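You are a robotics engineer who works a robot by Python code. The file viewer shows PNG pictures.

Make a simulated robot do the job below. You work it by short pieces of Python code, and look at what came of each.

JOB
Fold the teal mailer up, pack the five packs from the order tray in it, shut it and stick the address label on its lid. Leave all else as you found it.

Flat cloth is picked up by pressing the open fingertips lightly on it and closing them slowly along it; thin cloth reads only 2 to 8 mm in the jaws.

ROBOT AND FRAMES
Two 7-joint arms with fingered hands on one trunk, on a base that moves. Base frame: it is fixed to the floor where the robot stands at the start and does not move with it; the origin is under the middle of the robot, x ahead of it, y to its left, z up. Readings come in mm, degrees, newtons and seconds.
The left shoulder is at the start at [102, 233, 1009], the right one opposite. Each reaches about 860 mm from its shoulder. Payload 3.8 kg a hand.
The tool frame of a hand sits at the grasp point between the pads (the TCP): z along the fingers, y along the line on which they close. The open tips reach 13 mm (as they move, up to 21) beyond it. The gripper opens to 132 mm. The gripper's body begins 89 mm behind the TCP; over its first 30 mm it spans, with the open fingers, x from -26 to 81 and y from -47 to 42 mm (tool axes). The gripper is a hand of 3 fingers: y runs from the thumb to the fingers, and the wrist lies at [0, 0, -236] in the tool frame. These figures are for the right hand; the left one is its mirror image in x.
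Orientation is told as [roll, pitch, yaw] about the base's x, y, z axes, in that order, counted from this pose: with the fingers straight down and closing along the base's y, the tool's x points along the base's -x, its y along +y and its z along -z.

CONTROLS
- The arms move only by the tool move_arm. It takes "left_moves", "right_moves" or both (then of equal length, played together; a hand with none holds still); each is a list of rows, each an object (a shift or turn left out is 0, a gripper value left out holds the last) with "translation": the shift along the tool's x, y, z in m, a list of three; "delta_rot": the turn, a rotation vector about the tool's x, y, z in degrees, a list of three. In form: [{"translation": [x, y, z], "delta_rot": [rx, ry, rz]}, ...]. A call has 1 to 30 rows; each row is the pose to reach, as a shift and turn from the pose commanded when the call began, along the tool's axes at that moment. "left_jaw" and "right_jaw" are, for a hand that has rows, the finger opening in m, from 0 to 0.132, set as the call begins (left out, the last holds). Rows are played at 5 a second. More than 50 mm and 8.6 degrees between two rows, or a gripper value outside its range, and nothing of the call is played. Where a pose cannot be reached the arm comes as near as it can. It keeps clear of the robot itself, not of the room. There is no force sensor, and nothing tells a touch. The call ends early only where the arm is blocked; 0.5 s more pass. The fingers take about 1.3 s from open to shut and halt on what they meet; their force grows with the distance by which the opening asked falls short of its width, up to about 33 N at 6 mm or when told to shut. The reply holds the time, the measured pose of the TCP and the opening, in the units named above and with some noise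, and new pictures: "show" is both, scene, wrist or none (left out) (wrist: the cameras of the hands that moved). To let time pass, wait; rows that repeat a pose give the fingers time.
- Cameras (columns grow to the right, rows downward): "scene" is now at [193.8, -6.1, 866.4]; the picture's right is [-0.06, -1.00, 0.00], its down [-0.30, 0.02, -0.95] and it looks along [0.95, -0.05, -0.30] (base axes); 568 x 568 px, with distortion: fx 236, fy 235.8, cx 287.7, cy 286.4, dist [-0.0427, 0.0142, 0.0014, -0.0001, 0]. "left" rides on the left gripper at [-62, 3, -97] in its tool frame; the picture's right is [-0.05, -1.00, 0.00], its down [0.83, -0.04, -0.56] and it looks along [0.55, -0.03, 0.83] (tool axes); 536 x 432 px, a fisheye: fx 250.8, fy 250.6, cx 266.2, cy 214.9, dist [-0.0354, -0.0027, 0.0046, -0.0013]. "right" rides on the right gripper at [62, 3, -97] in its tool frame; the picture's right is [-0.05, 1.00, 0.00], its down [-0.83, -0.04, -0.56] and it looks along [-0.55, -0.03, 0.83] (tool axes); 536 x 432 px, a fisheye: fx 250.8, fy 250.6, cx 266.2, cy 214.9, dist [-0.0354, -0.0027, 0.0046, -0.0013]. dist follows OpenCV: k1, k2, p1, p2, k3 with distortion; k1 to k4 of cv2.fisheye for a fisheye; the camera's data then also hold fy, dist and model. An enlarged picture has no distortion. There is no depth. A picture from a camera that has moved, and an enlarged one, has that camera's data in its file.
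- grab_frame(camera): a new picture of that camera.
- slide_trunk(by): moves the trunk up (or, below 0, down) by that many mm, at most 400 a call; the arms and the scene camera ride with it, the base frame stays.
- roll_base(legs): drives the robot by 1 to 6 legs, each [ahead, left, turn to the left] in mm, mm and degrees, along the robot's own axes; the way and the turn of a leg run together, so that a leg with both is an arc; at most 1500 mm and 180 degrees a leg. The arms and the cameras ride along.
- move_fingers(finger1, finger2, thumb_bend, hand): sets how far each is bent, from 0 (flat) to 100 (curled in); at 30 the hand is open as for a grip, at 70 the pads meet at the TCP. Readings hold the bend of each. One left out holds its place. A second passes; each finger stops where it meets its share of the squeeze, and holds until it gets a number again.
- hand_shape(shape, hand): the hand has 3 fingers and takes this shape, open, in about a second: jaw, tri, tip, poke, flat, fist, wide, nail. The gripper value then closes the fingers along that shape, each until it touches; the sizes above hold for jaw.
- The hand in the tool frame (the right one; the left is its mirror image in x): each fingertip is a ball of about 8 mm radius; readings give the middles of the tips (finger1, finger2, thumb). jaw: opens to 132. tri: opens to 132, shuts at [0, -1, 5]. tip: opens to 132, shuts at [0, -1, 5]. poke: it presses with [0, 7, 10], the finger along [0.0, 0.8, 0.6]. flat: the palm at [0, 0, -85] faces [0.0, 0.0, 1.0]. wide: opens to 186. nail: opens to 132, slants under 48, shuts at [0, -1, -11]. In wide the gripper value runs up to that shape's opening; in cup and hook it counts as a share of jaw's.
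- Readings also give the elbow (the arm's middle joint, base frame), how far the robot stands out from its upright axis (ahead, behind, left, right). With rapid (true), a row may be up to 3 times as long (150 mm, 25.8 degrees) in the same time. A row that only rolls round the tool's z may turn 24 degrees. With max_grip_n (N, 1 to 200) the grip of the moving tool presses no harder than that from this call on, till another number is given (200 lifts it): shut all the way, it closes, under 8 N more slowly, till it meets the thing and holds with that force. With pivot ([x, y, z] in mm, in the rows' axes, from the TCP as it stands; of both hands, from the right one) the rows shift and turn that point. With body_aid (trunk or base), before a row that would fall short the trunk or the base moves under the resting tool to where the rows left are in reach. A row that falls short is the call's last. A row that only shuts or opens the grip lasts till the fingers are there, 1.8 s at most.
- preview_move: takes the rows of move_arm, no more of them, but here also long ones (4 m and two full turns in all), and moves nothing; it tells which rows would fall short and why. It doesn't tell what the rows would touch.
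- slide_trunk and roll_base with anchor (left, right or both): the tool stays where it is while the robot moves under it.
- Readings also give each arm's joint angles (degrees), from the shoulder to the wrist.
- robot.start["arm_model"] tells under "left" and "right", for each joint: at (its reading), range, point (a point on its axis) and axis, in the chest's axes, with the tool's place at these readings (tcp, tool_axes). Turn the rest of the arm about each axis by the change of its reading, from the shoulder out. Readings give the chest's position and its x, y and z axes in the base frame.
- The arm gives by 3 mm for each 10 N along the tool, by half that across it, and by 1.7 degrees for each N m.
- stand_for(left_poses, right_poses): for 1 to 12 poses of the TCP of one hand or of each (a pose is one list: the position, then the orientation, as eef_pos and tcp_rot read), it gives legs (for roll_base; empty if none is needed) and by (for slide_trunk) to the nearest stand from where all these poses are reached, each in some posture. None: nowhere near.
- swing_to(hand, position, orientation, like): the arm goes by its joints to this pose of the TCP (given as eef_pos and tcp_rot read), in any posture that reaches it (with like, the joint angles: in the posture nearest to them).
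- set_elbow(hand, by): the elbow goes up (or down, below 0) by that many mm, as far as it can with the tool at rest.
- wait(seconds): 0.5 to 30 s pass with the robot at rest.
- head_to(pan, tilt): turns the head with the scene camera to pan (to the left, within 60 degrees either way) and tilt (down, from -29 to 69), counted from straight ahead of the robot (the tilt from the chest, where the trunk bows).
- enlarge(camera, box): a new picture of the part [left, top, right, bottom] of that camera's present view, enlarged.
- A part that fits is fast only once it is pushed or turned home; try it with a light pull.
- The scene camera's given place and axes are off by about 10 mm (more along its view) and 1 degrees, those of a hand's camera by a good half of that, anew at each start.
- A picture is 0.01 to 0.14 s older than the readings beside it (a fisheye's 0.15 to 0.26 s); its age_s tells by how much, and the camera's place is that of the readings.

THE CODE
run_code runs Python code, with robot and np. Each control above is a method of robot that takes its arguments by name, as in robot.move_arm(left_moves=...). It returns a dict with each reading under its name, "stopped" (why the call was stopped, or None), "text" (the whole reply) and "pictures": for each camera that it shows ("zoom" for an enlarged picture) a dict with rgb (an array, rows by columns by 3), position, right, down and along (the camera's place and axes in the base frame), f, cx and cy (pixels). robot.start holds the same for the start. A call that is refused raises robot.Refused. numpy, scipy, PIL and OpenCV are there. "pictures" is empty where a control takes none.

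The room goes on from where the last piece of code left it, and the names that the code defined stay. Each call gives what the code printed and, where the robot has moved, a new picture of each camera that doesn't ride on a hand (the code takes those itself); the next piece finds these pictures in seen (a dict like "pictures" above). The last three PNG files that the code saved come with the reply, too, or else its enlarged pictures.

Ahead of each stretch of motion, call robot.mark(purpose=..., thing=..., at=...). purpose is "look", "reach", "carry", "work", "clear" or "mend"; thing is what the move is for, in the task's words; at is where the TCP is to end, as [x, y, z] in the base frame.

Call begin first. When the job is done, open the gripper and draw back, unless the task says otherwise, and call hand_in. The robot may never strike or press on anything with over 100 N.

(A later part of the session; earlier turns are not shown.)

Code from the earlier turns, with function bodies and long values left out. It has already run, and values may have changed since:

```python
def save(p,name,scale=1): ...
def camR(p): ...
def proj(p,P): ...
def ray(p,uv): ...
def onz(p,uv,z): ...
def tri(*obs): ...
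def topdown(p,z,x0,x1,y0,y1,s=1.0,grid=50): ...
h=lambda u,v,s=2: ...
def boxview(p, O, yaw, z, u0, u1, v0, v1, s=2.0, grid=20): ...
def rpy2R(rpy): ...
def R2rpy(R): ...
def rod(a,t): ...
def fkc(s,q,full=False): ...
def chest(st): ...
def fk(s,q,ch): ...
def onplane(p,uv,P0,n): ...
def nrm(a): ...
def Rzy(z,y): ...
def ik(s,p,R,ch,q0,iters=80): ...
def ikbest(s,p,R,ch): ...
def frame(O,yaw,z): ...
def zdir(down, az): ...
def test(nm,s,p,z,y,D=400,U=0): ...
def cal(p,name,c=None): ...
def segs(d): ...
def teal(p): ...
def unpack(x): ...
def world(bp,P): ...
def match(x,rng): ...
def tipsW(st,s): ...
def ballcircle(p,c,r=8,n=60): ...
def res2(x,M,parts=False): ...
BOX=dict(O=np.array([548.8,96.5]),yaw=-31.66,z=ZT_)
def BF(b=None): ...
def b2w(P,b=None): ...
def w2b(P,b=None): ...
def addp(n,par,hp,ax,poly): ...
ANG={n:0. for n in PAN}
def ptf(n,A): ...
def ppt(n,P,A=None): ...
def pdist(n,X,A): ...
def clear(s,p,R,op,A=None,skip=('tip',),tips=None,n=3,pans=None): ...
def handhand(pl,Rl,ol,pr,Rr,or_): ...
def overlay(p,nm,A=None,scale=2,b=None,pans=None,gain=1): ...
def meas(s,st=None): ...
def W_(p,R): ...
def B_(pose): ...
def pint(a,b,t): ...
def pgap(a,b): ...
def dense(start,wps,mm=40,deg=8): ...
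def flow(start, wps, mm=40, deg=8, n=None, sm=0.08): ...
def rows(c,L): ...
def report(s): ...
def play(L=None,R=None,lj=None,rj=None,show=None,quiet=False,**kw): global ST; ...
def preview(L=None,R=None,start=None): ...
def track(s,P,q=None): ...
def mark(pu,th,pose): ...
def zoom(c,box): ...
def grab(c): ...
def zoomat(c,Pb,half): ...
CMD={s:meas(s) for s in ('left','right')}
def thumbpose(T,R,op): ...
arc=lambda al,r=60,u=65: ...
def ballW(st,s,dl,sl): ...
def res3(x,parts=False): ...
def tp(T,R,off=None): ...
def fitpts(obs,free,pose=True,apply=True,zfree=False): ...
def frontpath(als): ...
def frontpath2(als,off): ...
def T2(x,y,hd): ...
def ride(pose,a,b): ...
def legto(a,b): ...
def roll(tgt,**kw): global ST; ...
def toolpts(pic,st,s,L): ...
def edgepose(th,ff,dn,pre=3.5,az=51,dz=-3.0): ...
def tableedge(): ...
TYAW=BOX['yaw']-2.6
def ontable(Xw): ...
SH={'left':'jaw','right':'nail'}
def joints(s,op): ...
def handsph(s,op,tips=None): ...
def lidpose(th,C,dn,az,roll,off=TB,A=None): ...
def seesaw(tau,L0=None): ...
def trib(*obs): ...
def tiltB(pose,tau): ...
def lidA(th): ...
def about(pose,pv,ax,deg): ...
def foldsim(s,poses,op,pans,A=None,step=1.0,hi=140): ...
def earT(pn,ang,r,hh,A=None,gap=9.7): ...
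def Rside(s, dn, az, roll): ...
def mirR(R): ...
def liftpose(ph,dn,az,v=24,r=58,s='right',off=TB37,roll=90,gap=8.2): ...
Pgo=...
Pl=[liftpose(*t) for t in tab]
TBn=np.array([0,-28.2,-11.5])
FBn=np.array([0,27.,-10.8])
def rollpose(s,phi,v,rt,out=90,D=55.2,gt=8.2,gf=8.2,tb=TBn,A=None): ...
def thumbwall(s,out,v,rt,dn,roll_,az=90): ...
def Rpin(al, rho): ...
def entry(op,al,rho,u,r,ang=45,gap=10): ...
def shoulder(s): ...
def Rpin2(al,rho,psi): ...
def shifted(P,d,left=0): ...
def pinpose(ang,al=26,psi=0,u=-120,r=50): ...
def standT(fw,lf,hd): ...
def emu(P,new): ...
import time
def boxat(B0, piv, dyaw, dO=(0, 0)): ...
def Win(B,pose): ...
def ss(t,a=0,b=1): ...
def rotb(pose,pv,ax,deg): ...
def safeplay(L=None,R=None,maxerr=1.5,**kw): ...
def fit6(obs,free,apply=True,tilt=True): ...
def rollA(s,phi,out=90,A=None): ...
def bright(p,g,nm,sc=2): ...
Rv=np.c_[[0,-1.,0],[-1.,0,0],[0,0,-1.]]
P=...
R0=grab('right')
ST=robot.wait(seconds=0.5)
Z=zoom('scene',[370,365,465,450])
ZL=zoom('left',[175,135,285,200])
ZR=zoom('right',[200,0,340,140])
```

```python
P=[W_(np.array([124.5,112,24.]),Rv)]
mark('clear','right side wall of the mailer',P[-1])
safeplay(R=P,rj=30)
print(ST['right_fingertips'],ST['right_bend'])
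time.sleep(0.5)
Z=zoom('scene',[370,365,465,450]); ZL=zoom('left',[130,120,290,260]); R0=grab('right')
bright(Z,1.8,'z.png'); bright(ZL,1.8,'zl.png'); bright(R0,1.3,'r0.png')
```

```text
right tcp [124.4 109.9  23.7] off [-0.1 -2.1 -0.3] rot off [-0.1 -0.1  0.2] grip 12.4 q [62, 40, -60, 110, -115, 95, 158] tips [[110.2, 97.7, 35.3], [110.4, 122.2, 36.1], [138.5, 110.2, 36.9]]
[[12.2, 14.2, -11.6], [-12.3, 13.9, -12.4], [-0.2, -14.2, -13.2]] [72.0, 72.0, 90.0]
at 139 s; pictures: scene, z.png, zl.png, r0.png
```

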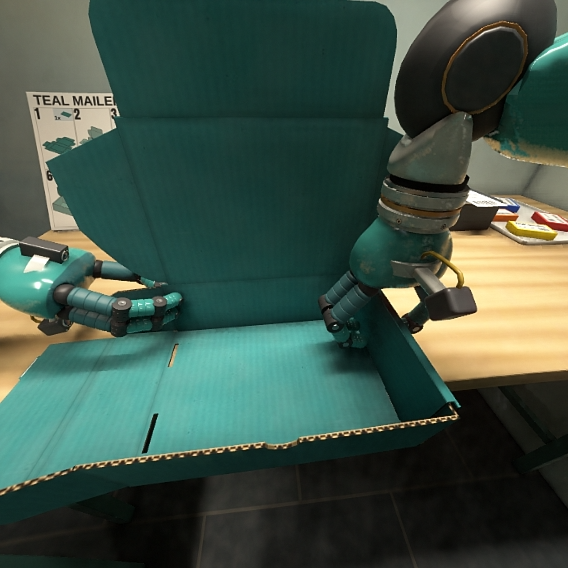

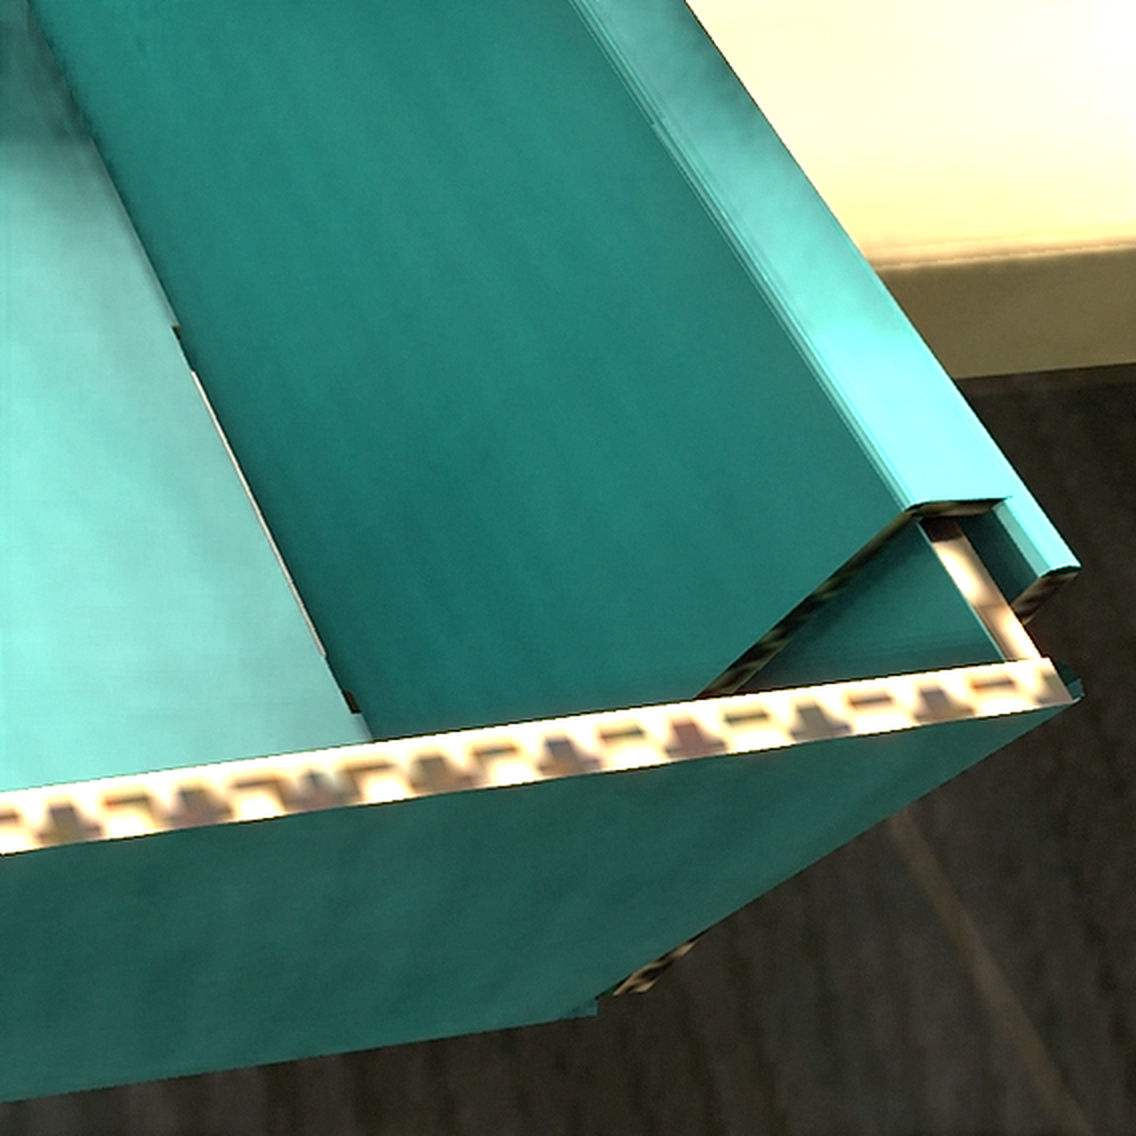

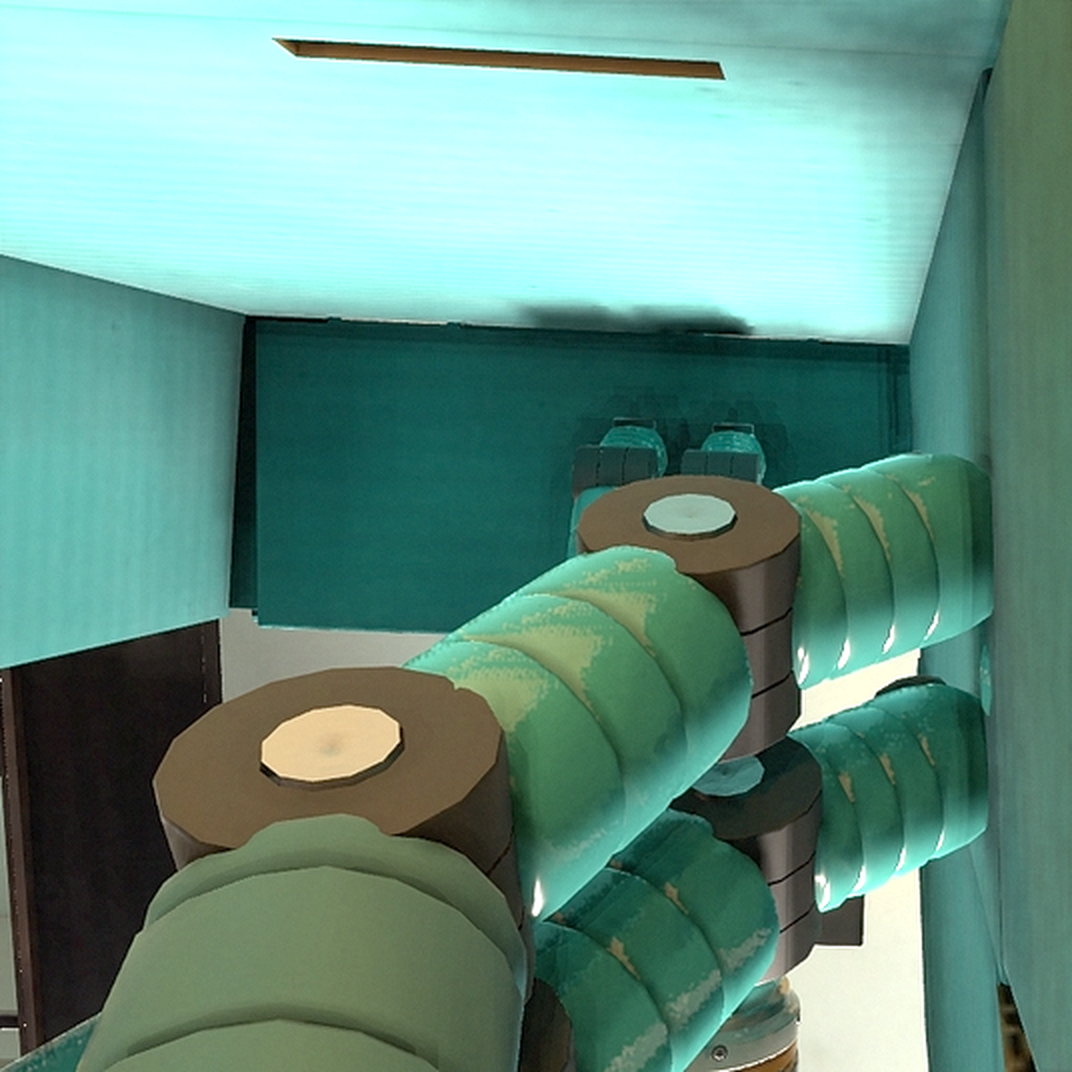

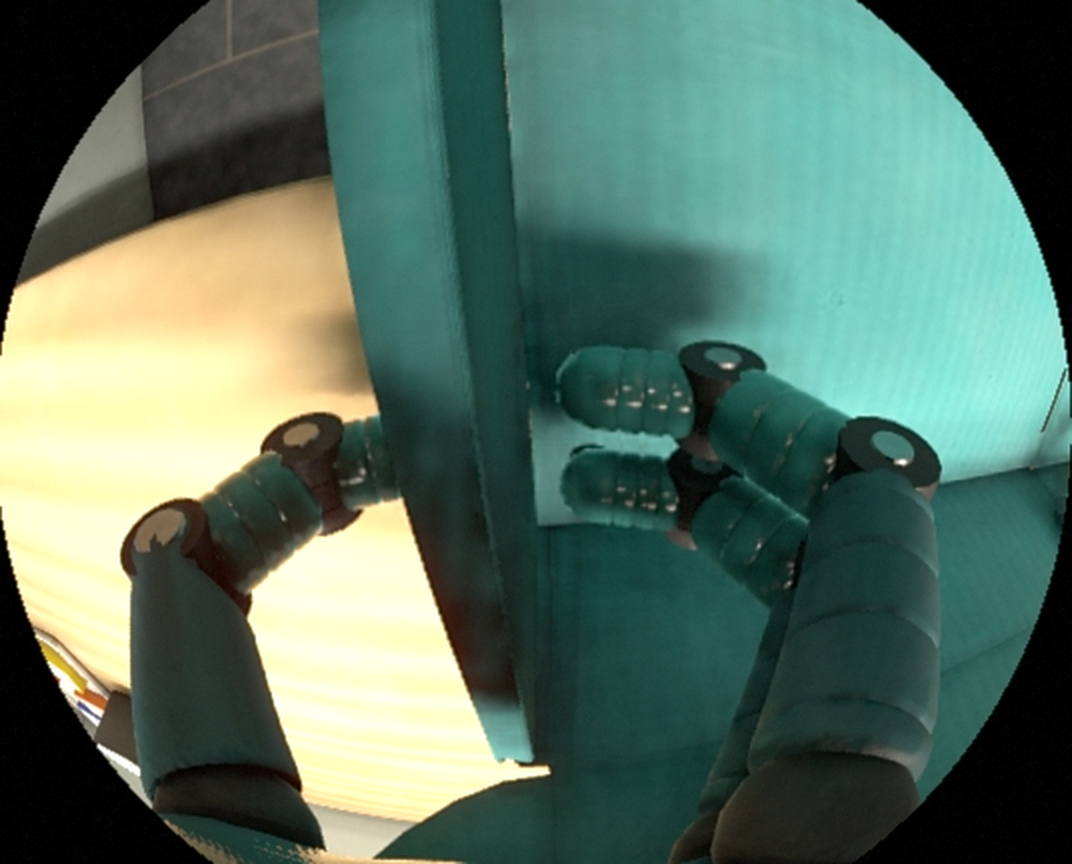

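```python
S0=grab('scene'); Z=zoom('scene',[290,200,530,480]); save(S0,'s0.png',2); bright(Z,1.3,'z.png')
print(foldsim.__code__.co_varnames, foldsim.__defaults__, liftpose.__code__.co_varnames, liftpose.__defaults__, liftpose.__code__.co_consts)
print(Rside('left',30,90,90).round(2)); print(Rside('left',30,50,90).round(2))
print(earT('ebL',0,52,45),earT('ebL',90,52,45),earT('efL',0,52,45),earT('efL',90,52,45))
for ph in (0,20,60): 
    try: print(liftpose(ph,5,90,24,60,'left'))
    except Exception as e: print(e)
print([ (np.round(B_(X)[0]).tolist(), np.round(B_(X)[1][:,2],2).tolist()) for X in Pgo[::2]]); print([ (np.round(B_(X)[0]).tolist(), np.round(B_(X)[1][:,2],2).tolist()) for X in Pl])
```

```text
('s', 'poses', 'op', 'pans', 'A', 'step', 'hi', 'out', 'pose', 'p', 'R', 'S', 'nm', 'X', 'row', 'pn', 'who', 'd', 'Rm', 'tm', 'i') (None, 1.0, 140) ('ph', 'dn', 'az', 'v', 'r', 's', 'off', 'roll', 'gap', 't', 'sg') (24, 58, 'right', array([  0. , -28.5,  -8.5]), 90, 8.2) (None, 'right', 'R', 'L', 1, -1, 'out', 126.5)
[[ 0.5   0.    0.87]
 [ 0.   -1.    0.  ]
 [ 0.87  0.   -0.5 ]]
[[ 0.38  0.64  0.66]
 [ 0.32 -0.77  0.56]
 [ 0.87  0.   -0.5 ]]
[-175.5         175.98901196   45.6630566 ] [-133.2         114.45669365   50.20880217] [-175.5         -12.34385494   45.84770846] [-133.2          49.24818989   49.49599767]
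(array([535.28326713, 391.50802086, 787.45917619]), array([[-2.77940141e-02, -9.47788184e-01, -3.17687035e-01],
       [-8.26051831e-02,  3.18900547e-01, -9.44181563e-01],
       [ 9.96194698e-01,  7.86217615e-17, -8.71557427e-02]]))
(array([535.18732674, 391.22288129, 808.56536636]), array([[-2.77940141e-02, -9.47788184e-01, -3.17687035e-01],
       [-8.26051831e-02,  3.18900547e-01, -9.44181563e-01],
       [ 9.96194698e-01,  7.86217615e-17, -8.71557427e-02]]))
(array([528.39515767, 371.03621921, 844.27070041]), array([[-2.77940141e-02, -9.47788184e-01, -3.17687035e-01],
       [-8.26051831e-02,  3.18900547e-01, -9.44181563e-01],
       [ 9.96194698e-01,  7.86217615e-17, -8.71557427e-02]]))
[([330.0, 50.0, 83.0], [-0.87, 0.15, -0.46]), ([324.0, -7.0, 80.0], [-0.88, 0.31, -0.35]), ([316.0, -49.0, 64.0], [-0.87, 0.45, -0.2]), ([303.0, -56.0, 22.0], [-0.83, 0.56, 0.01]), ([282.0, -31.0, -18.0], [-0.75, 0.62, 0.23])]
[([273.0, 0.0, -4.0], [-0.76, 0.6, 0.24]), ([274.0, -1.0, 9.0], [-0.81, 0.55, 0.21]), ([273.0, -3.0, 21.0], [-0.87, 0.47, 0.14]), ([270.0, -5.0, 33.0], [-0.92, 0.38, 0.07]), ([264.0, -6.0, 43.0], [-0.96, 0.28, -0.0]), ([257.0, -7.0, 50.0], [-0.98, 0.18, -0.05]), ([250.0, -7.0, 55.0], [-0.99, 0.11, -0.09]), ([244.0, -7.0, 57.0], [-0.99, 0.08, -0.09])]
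at 139 s; pictures: s0.png, z.png
```

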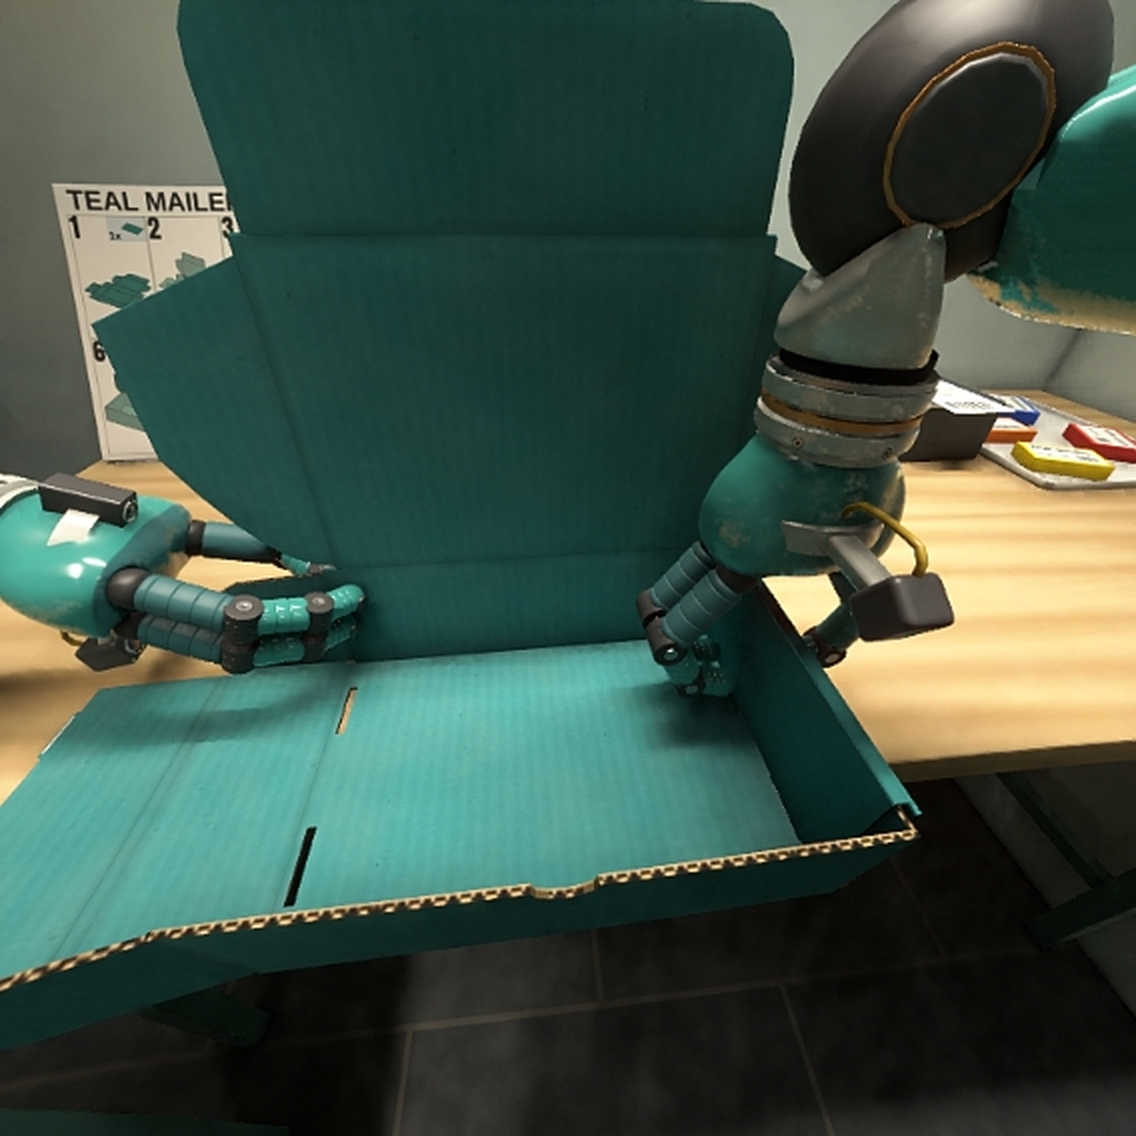

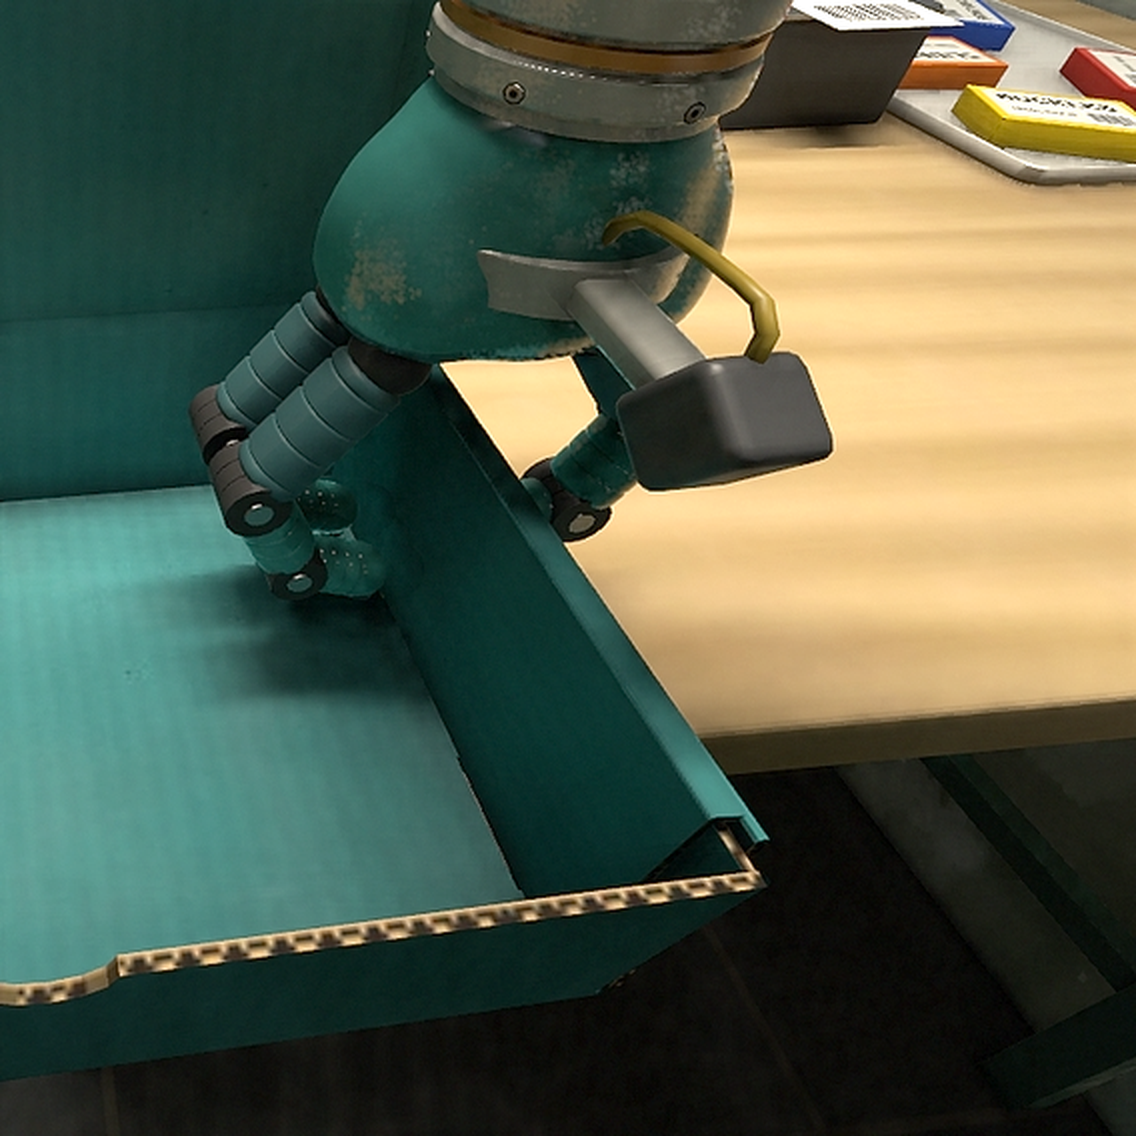

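```python
ANG.update(topR=82,inR=98,outR=90,efR=90,ebR=90,front=84)
obs=[(Z,'scene','front',(123.5,-75.5,1.5),h(760,880)),(Z,'scene','front',(123.5,0,0),h(600,993)),(Z,'scene','outR',(202,-1.5,0),h(769,838)),(Z,'scene','inR',(209,2.5,1.5),h(713,821)),
(S0,'scene','base',(-120,38.2,3),h(300,866)),(S0,'scene','base',(-120,124.8,3),h(347,711)),(S0,'scene','lid',(115.5,399,3),h(776,236)),(S0,'scene','lid',(-115.5,399,3),h(228,233)),(S0,'scene','flL',(-181,368.5,3),h(93,323)),
(S0,'scene','front',(-123.5,-75.5,1.5),h(151,937)),(S0,'scene','front',(-123.5,0,0),h(258,973)),(S0,'scene','inL',(-282.3,157.5,3),h(99,689))]
x=fit6(obs,['front','back','outR','topR'],tilt=False)
ANG['inR']=180+(90-ANG['outR'])-ANG['topR']-0.5
overlay(S0,'scene',ANG).save('o.png')
print(shoulder('left').round(0),shoulder('right').round(0),[round(-ontable(b2w(np.array([u,0,0.]))),1) for u in (-230,0,126)])
SH['left']='nail'
def earpose(pn,e,r,hh,dn,az,A=None,s='left'):
    R=Rside(s,dn,az,90); off=TBn if pn[1]=='b' else FBn
    return earT(pn,e,r,hh,A)-R@off,R
Pb_=[earpose('ebL',e,r,48,dn,az) for e,r,dn,az in [(-8,52,30,95),(20,52,30,92),(50,52,30,82),(80,52,30,68),(105,52,30,56),(120,52,30,50),(131,52,30,46)]]
print(foldsim('left',[W_(*p) for p in Pb_],38,['ebL']))
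for p in Pb_: print(p[0].round(0),clear('left',*p,38,ANG,skip=(),n=2,pans=['front','efL','back','lid','flL','outL','inL','base']))
```

```text
d [2.2 0.9 0. ] rot u,v,w [ 0.    0.   -0.07] {'front': np.float64(84.6), 'back': np.float64(85.4), 'outR': np.float64(89.7), 'topR': np.float64(86.4)} res mm [1.7 2.8 0.2 0.4 0.8 0.8 0.5 1.1 0.6 2.  1.8 0.4]
[-262. -219.  397.] [ 214. -281.  397.] [np.float64(66.4), np.float64(59.7), np.float64(56.0)]
[[0, '', 7], [21, 'thtip', [-172.0, 209.0, -8.0]], [52, 'thtip', [-172.0, 209.0, -8.0]], [83, 'thtip', [-173.0, 209.0, -8.0]], [109, 'thtip', [-173.0, 209.0, -9.0]], [124, 'thtip', [-174.0, 209.0, -9.0]], [135, 'thtip', [-174.0, 209.0, -8.0]]]
[-166.  155.   42.] [(19.4, 'inL', 'cam'), (21.2, 'table', 'cam')]
[-167.  130.   44.] [(21.2, 'inL', 'cam'), (23.3, 'table', 'cam')]
[-151.  107.   46.] [(22.3, 'inL', 'cam'), (25.3, 'table', 'cam')]
[-122.   95.   48.] [(17.1, 'efL', 'f1m'), (22.2, 'front', 'f1m')]
[-95.  97.  48.] [(12.9, 'front', 'f1m'), (15.8, 'efL', 'f1p')]
[-80. 102.  48.] [(7.9, 'efL', 'cam'), (17.8, 'front', 'f1p')]
[-70. 108.  47.] [(4.4, 'efL', 'cam'), (15.5, 'front', 'palm')]
at 139 s; pictures: o.png
```

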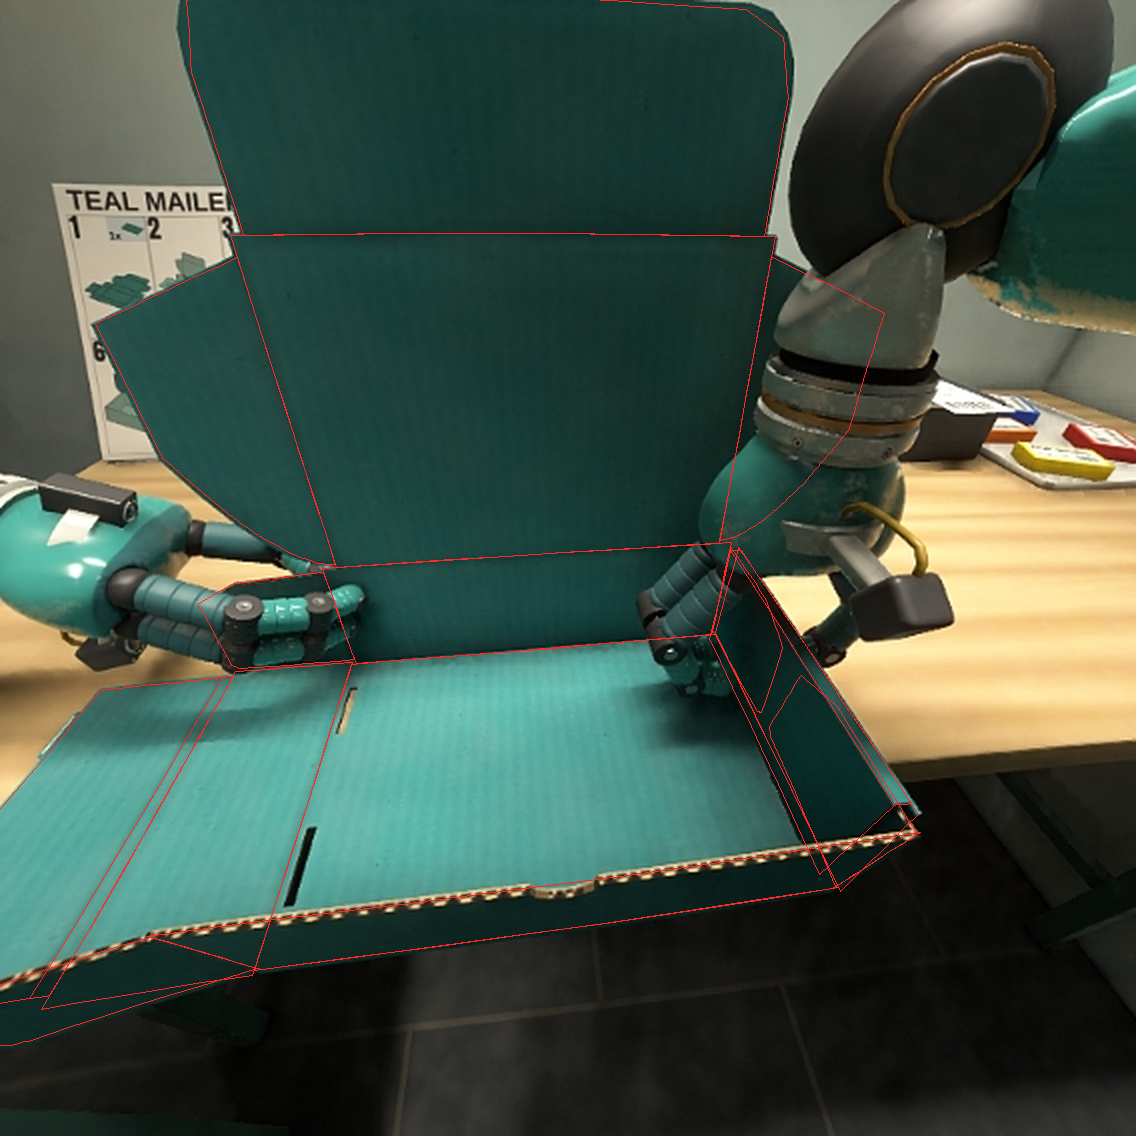

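```python
SH['left']='jaw'
RS=Rside('left',30,90,90)
TJ=np.array([0,-38.5,5.5]); FJ=np.array([12,38.,5.5])
def ep(pn,e,r=52,hh=50):
    return earT(pn,e,r,hh if pn[1]=='b' else hh+10)-RS@(TJ if pn[1]=='b' else FJ),RS
Pb_=[ep('ebL',e) for e in (-6,20,50,80,105,126)]
A=dict(ANG)
for p,f in zip(Pb_,foldsim('left',[W_(*p) for p in Pb_],60,['ebL'])): print(p[0].round(0),f,clear('left',*p,60,ANG,skip=(),n=2,pans=['front','efL','back','lid','flL','outL','inL','base']))
A['ebL']=71
Pf_=[ep('efL',e) for e in (-14,15,45,75,100,126)]
for p,f in zip(Pf_,foldsim('left',[W_(*p) for p in Pf_],60,['efL','ebL'],A)): print(p[0].round(0),f,clear('left',*p,60,ANG,skip=(),n=2,pans=['front','back','lid','flL','outL','inL','base']))
print(B_(CMD['left'])[0].round(1),B_(CMD['right'])[0].round(1))
RRd=Rzy(np.array([0,0,-1.]),nrm(np.array([-0.55,-0.84,0])))
print(clear('right',np.array([58,88,18.]),RRd,127,ANG,skip=('tip',),n=4))
```

```text
[-179.  144.   53.] [0, '', 5] [(28.3, 'outL', 'f1tip'), (31.3, 'table', 'f1tip')]
[-180.  120.   55.] [21, 'thtip', [-175.0, 213.0, -9.0]] [(30.2, 'outL', 'f1tip'), (33.2, 'table', 'f1tip')]
[-169.   95.   57.] [51, 'thtip', [-175.0, 213.0, -8.0]] [(32.2, 'outL', 'f1tip'), (33.9, 'inL', 'cam')]
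[-147.   79.   58.] [81, 'thtip', [-176.0, 213.0, -9.0]] [(32.4, 'efL', 'f1m'), (33.5, 'outL', 'f1tip')]
[-124.   76.   58.] [106, 'thtip', [-176.0, 213.0, -9.0]] [(26.2, 'efL', 'f1m'), (27.5, 'front', 'f2d')]
[-106.   81.   58.] [126, 'thtip', [-176.0, 213.0, -8.0]] [(28.4, 'efL', 'f1m'), (28.7, 'front', 'f1m')]
[-182.   10.   52.] [-8, '', 6, 71, '', 44] [(33.6, 'inL', 'cam'), (35.5, 'outL', 'f1tip')]
[-187.   36.   54.] [15, 'f2tip', [-175.0, -60.0, -8.0], 71, '', 29] [(29.4, 'outL', 'f1tip'), (35.1, 'inL', 'f1tip')]
[-178.   62.   56.] [46, 'f2tip', [-175.0, -60.0, -9.0], 71, '', 15] [(31.8, 'outL', 'f1tip'), (36.1, 'inL', 'cam')]
[-157.   80.   58.] [76, 'f2tip', [-175.0, -60.0, -9.0], 71, '', 1] [(33.5, 'outL', 'f1tip'), (34.1, 'inL', 'cam')]
[-135.   85.   59.] [101, 'f2tip', [-175.0, -60.0, -9.0], 95, 'thtip', [-167.0, 214.0, -8.0]] [(33.3, 'back', 'thd'), (34.0, 'outL', 'f1tip')]
[-112.   80.   58.] [127, 'f2tip', [-176.0, -60.0, -9.0], 120, 'thtip', [-175.0, 213.0, -8.0]] [(28.6, 'front', 'f2m'), (30.9, 'back', 'thm')]
[-117.1  165.8   53. ] [122.3 111.3  24. ]
[(8.2, 'back', 'thd'), (12.9, 'base', 'f1d'), (13.1, 'inR', 'thd'), (14.9, 'front', 'f1d')]
at 139 s; pictures: none, as the robot has not moved
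```

```python
pb,Rb_=B_(CMD['right']); Rt=(np.array([58,86,8.]),RRd)
def mixR(Ra,Rb,t): return pint((np.zeros(3),Ra),(np.zeros(3),Rb),t)[1]
wps=[(np.array([118,107,60.]),mixR(Rb_,RRd,0.12)),(np.array([108,100,100.]),mixR(Rb_,RRd,0.35)),(np.array([80,90,108.]),mixR(Rb_,RRd,0.7)),(np.array([60,86,85.]),mixR(Rb_,RRd,0.97)),(np.array([58,86,35.]),RRd)]
P=flow(CMD['right'],[W_(*w) for w in wps],mm=30,deg=8)+[W_(np.array([58,86,20.]),RRd),W_(np.array([58,86,12.]),RRd),W_(*Rt)]
for i,X in enumerate(P):
    op=min(127,30+20*(i+1)); print(B_(X)[0].round(0),op,clear('right',*B_(X),op,ANG,skip=(),n=2))
print(track('right',P))
```

```text
[119. 108.  52.] 50 [(16.0, 'outR', 'thtip'), (19.3, 'ebR', 'thtip')]
[113. 104.  79.] 70 [(19.0, 'outR', 'thtip'), (20.3, 'topR', 'thtip')]
[106. 100.  97.] 90 [(23.7, 'outR', 'thtip'), (24.2, 'topR', 'thtip')]
[ 96.  96. 103.] 110 [(23.8, 'outR', 'thtip'), (23.8, 'topR', 'thtip')]
[ 85.  92. 106.] 127 [(19.5, 'topR', 'thtip'), (19.9, 'outR', 'thtip')]
[ 75.  89. 102.] 127 [(9.5, 'topR', 'thtip'), (11.0, 'outR', 'thtip')]
[65. 87. 90.] 127 [(2.4, 'inR', 'thtip'), (2.9, 'topR', 'thtip')]
[59. 86. 64.] 127 [(10.2, 'inR', 'thtip'), (11.9, 'back', 'thtip')]
[58. 86. 35.] 127 [(8.9, 'back', 'thtip'), (11.7, 'front', 'f1tip')]
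[58. 86. 20.] 127 [(3.0, 'base', 'f1tip'), (6.0, 'table', 'thtip')]
[58. 86. 12.] 127 [(-5.0, 'base', 'f1tip'), (-2.0, 'table', 'thtip')]
[58. 86.  8.] 127 [(-8.2, 'base', 'f1tip'), (-6.0, 'table', 'thtip')]
(array([  86.,   36.,  -92.,  109., -104.,   71.,  119.]), np.float64(0.0), np.float64(16.6))
at 139 s; pictures: none, as the robot has not moved
```

```python
wps=[(np.array([118,107,60.]),mixR(Rb_,RRd,0.12)),(np.array([106,100,103.]),mixR(Rb_,RRd,0.38)),(np.array([76,89,114.]),mixR(Rb_,RRd,0.75)),(np.array([58,86,98.]),RRd),(np.array([58,86,35.]),RRd)]
P=flow(CMD['right'],[W_(*w) for w in wps],mm=32,deg=8)+[W_(np.array([58,86,20.]),RRd),W_(np.array([58,86,13.]),RRd),W_(np.array([58,86,8.5]),RRd)]
c=[clear('right',*B_(X),min(127,30+20*(i+1)),ANG,skip=(),n=1)[0] for i,X in enumerate(P[:-3])]; print(c)
assert min(x[0] for x in c)>6
mark('reach','floor of the mailer, to hold it',P[-1])
safeplay(R=P,rj=127)
print(ST['right_fingertips'],ST['right_bend'])
S0=grab('scene'); overlay(S0,'scene',ANG).save('o.png')
```

```text
[(15.3, 'outR', 'thtip'), (17.7, 'outR', 'thtip'), (23.6, 'outR', 'thtip'), (24.0, 'topR', 'thtip'), (21.6, 'topR', 'thtip'), (16.6, 'topR', 'thtip'), (12.9, 'inR', 'thtip'), (11.5, 'back', 'thtip'), (8.9, 'back', 'thtip')]
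  right tcp [58.5 86.3 17.1] off [0.5 0.3 8.6] rot off [-0.3  0.2  0.4] grip 126.6 q [69, 34, -71, 110, -113, 90, 112] tips [[29.3, 19.3, 12.6], [8.4, 32.4, 12.3], [98.9, 148.5, 13.5]]
[[11.8, 72.2, 4.9], [-12.9, 72.5, 5.2], [0.2, -74.1, 3.2]] [31.0, 31.0, 32.0]
at 142 s; pictures: scene, o.png
```

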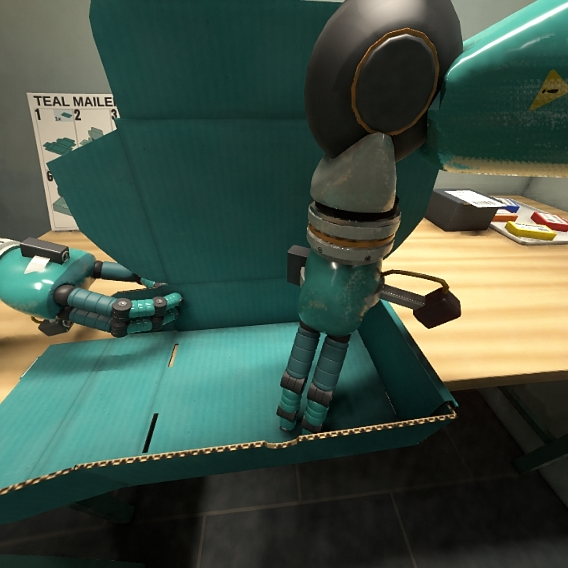

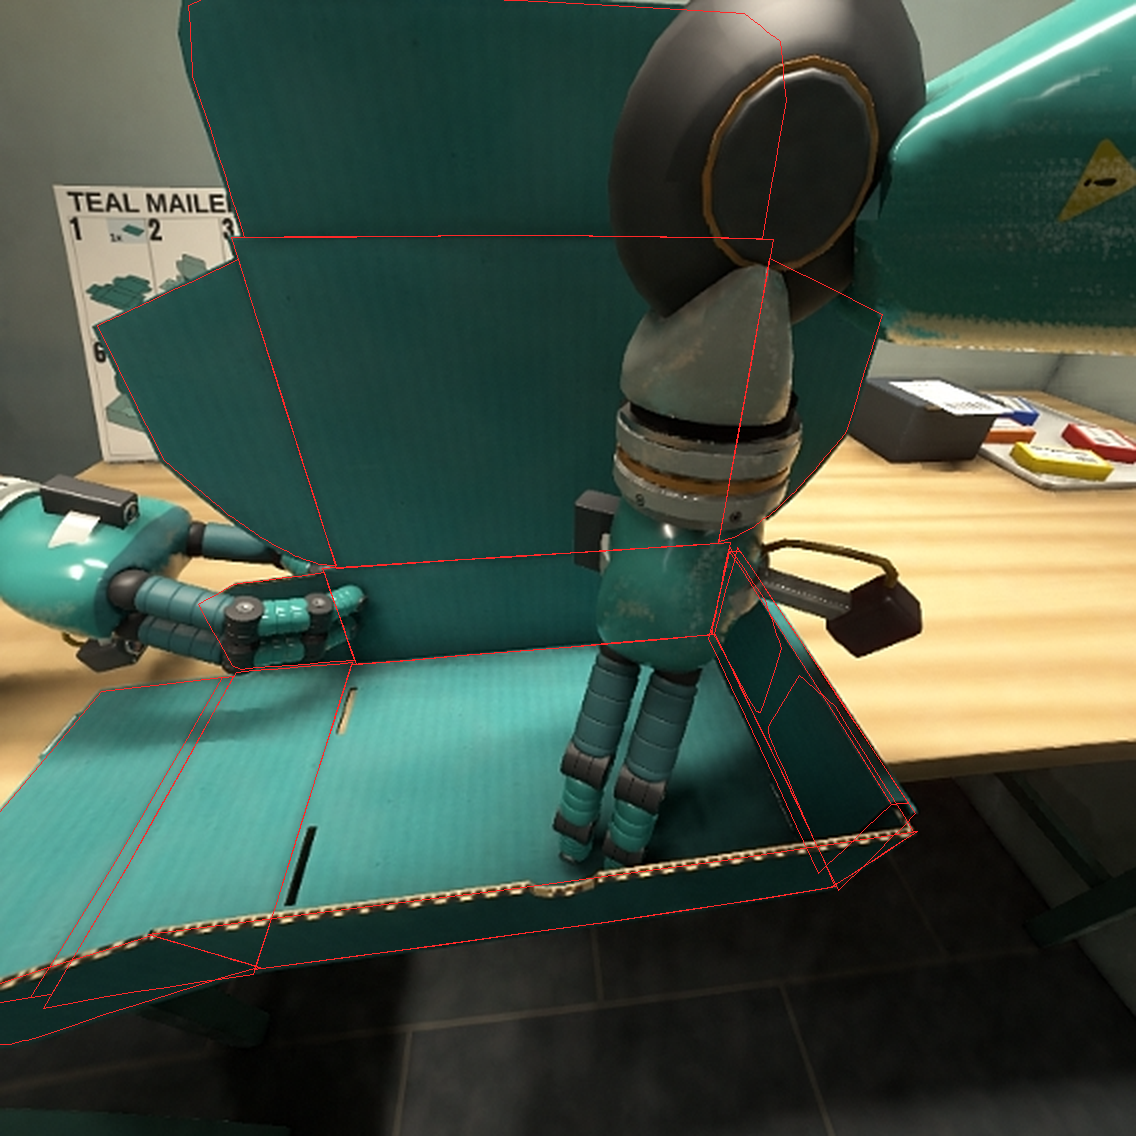

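```python
pl,Rl=B_(CMD['left'])
wps=[(np.array([-150,160,54.]),mixR(Rl,RS,0.6)),(np.array([-174,148,53.]),RS)]+[ep('ebL',e) for e in (10,35,60,85,105,118)]
P=[W_(pl+[-1,0,0],Rl),W_(pl+[-8,-1,0.5],mixR(Rl,RS,0.1))]
P+=flow(P[-1],[W_(*w) for w in wps],mm=20,deg=6)+[W_(*ep('ebL',126))]
print(len(P),track('left',P)); print([f[0] for f in foldsim('left',P[2:],60,['ebL'])])
print(min(clear('left',*B_(X),60,ANG,skip=(),n=1,pans=['front','efL','lid','flL','outL','inL','base'])[0] for X in P))
mark('work','back-left ear of the mailer',P[-1])
safeplay(L=P,lj=60)
time.sleep(0.2)
S0=grab('scene'); ANG['ebL']=126; overlay(S0,'scene',ANG).save('o.png')
```

```text
12 (array([ 26.,  72., -47., 120., -62.,  31.,  19.]), np.float64(0.0), np.float64(23.7))
[0, 0, 0, 16, 37, 57, 78, 99, 118, 126]
(16.1, 'inL', 'cam')
  left tcp [-107.5   81.2   58.3] off [-1.9  0.3  0.4] rot off [ 0.1 -0.2 -0.1] grip 59.5 q [26, 72, -47, 120, -62, 32, 19] tips [[-109.0, 43.6, 45.6], [-97.0, 43.3, 65.4], [-104.7, 120.9, 56.1]]
at 146 s; pictures: scene, o.png
```

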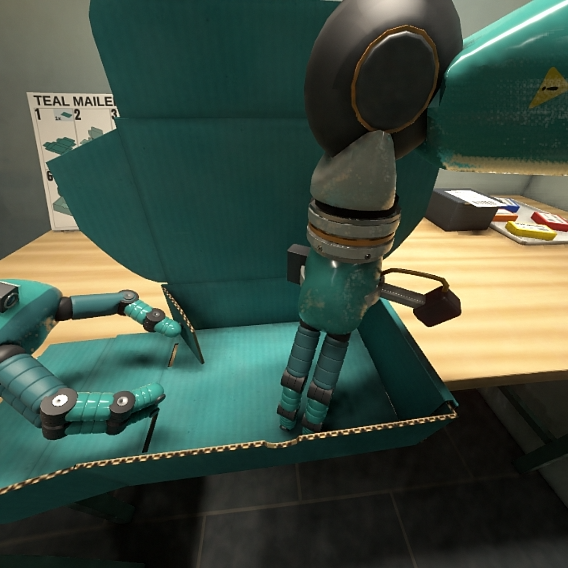

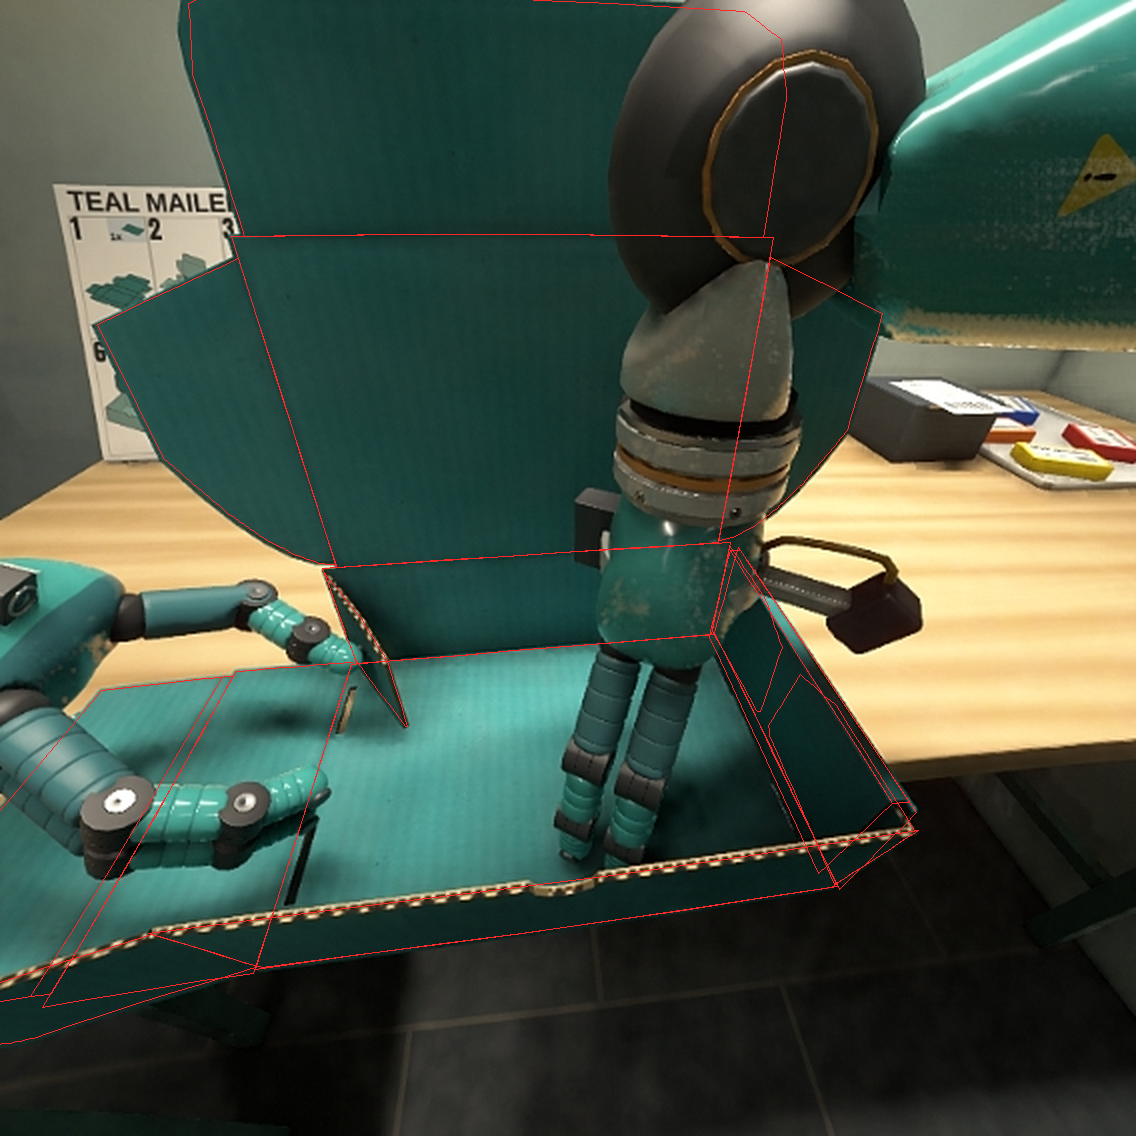

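```python
wps=[(np.array([-160,80,60.]),RS),(np.array([-215,62,66.]),RS),(np.array([-232,30,66.]),RS),(np.array([-222,4,58.]),RS),(np.array([-190,5,53.]),RS)]
P1=flow(CMD['left'],[W_(*w) for w in wps],mm=28,deg=6)
A=dict(ANG);A['ebL']=71
print([clear('left',*B_(X),60,A,skip=(),n=1,pans=['front','efL','lid','flL','outL','inL','base'])[0] for X in P1])
P2=flow(P1[-1],[W_(*ep('efL',e)) for e in (5,30,55,80,100,116)],mm=20,deg=6)+[W_(*ep('efL',126))]
print([(f[0],f[3]) for f in foldsim('left',P2,60,['efL','ebL'],A)])
P=P1+P2
print(len(P),track('left',P))
```

```text
[(31.6, 'efL', 'f1m'), (34.0, 'efL', 'f1m'), (31.8, 'efL', 'f1m'), (31.1, 'efL', 'f1d'), (22.9, 'efL', 'f2tip'), (13.2, 'efL', 'f2tip'), (8.4, 'efL', 'f2tip'), (9.7, 'efL', 'f2tip')]
[(0, 71), (20, 71), (39, 71), (59, 71), (78, 73), (98, 91), (117, 113), (127, 120)]
16 (array([ 25.,  73., -47., 120., -61.,  31.,  17.]), np.float64(0.0), np.float64(18.1))
at 146 s; pictures: none, as the robot has not moved
```

```python
mark('work','front-left ear of the mailer',P[-1])
safeplay(L=P)
time.sleep(0.2)
S0=grab('scene'); ANG.update(ebL=120,efL=127); overlay(S0,'scene',ANG).save('o.png')
```

```text
left tcp [-111.6   80.8   59.1] off [-0.1  0.9  1. ] rot off [ 0.1 -0.2 -0.1] grip 58.6 q [25, 73, -46, 120, -60, 32, 17] tips [[-113.2, 43.1, 46.4], [-101.5, 45.4, 66.5], [-108.7, 118.5, 57.2]]
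at 150 s; pictures: scene, o.png
```

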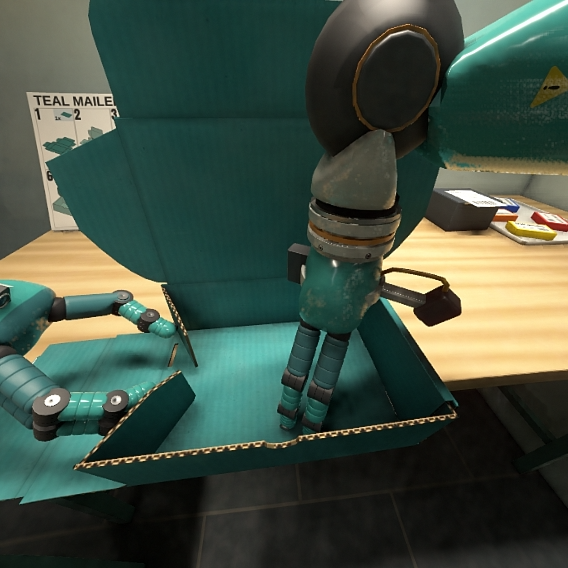

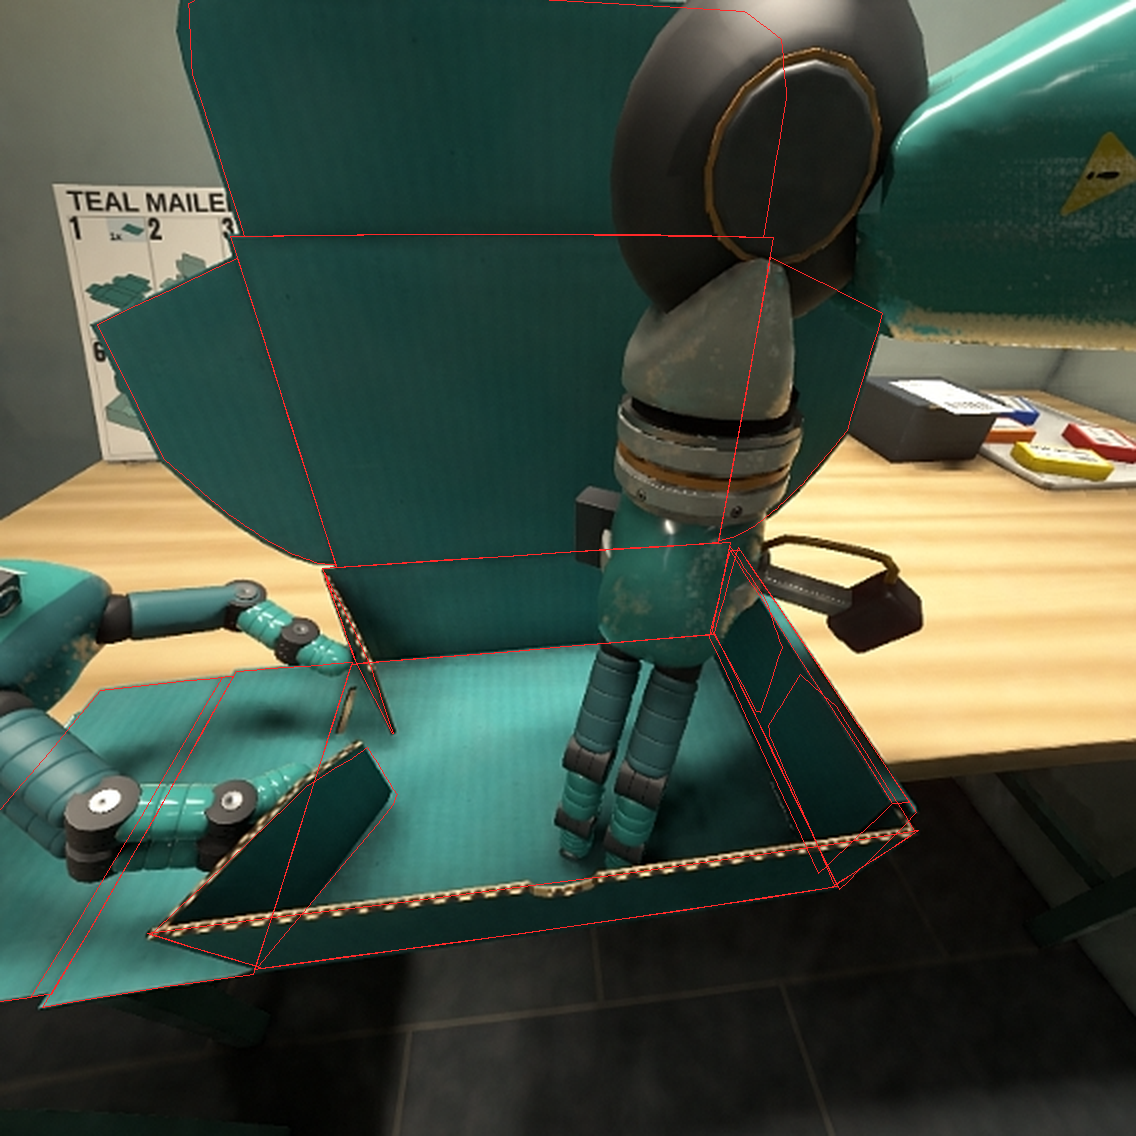

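```python
c=cal(S0,'scene'); LAT=np.array([-np.sin(np.radians(TYAW)),np.cos(np.radians(TYAW)),0])
for uv in [(105,462),(0,520),(50,490),(160,458),(1135,748),(950,762)]:
    X=onz(c,h(*uv),796.4); X=np.ravel(X); print(uv,np.round(X),'lat',round(X@LAT),'behind',round(float(ontable(X))),w2b(X).round(0))
for X in [(594,508,796),(260,645,796),(-239,823,796)]:
    X=np.array(X,float); print('side',round(X@LAT),round(float(ontable(X))),w2b(X).round(0))
print(BOX, ST['robot x, y, heading'], ST['stands out'], ST['left_elbow'])
for nm in ('S1','S2','L1','R1','L2','R2','L3','R3'):
    p=globals()[nm]; print(nm,np.round(p['position']),np.round(p['along'],2))
```

```text
(105, 462) [1150.  535.  796.] lat 902 behind 456 [-513.  531.    0.]
(0, 520) [1027.  590.  796.] lat 910 behind 321 [-526.  396.    0.]
(50, 490) [1087.  569.  796.] lat 912 behind 385 [-525.  460.    0.]
(160, 458) [1134.  475.  796.] lat 840 behind 462 [-451.  535.    0.]
(1135, 748) [ 416. -121.  796.] lat 31 behind -5 [344.  45.   0.]
(950, 762) [458. -11. 796.] lat 148 behind -3 [226.  50.   0.]
side 683 -56 [-309.   13.   -0.]
side 695 -417 [-332. -348.   -0.]
side 689 -946 [-341. -877.   -0.]
{'O': array([482.92749409, 219.08797139]), 'yaw': np.float64(-18.66860375390514), 'z': 796.4} [239.6, 326.7, -26.0] [435.0, 280.0, 608.0, 390.0] [573.3, 761.5, 1073.7]
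S1 [ 217.   -6. 1073.] [ 0.95 -0.05 -0.3 ]
S2 [ 377.  188. 1036.] [ 0.68 -0.41 -0.61]
L1 [ 544.   90. 1242.] [-0.56 -0.03 -0.83]
R1 [ 243. -212. 1336.] [ 0.55 -0.03 -0.83]
L2 [ 711.   93. 1246.] [-0.49  0.26 -0.83]
R2 [ 297.  -12. 1338.] [ 0.46 -0.31 -0.83]
L3 [697.  49. 913.] [-0.48  0.27 -0.83]
R3 [362.  84. 837.] [ 0.96 -0.11 -0.24]
at 150 s; pictures: none, as the robot has not moved
```

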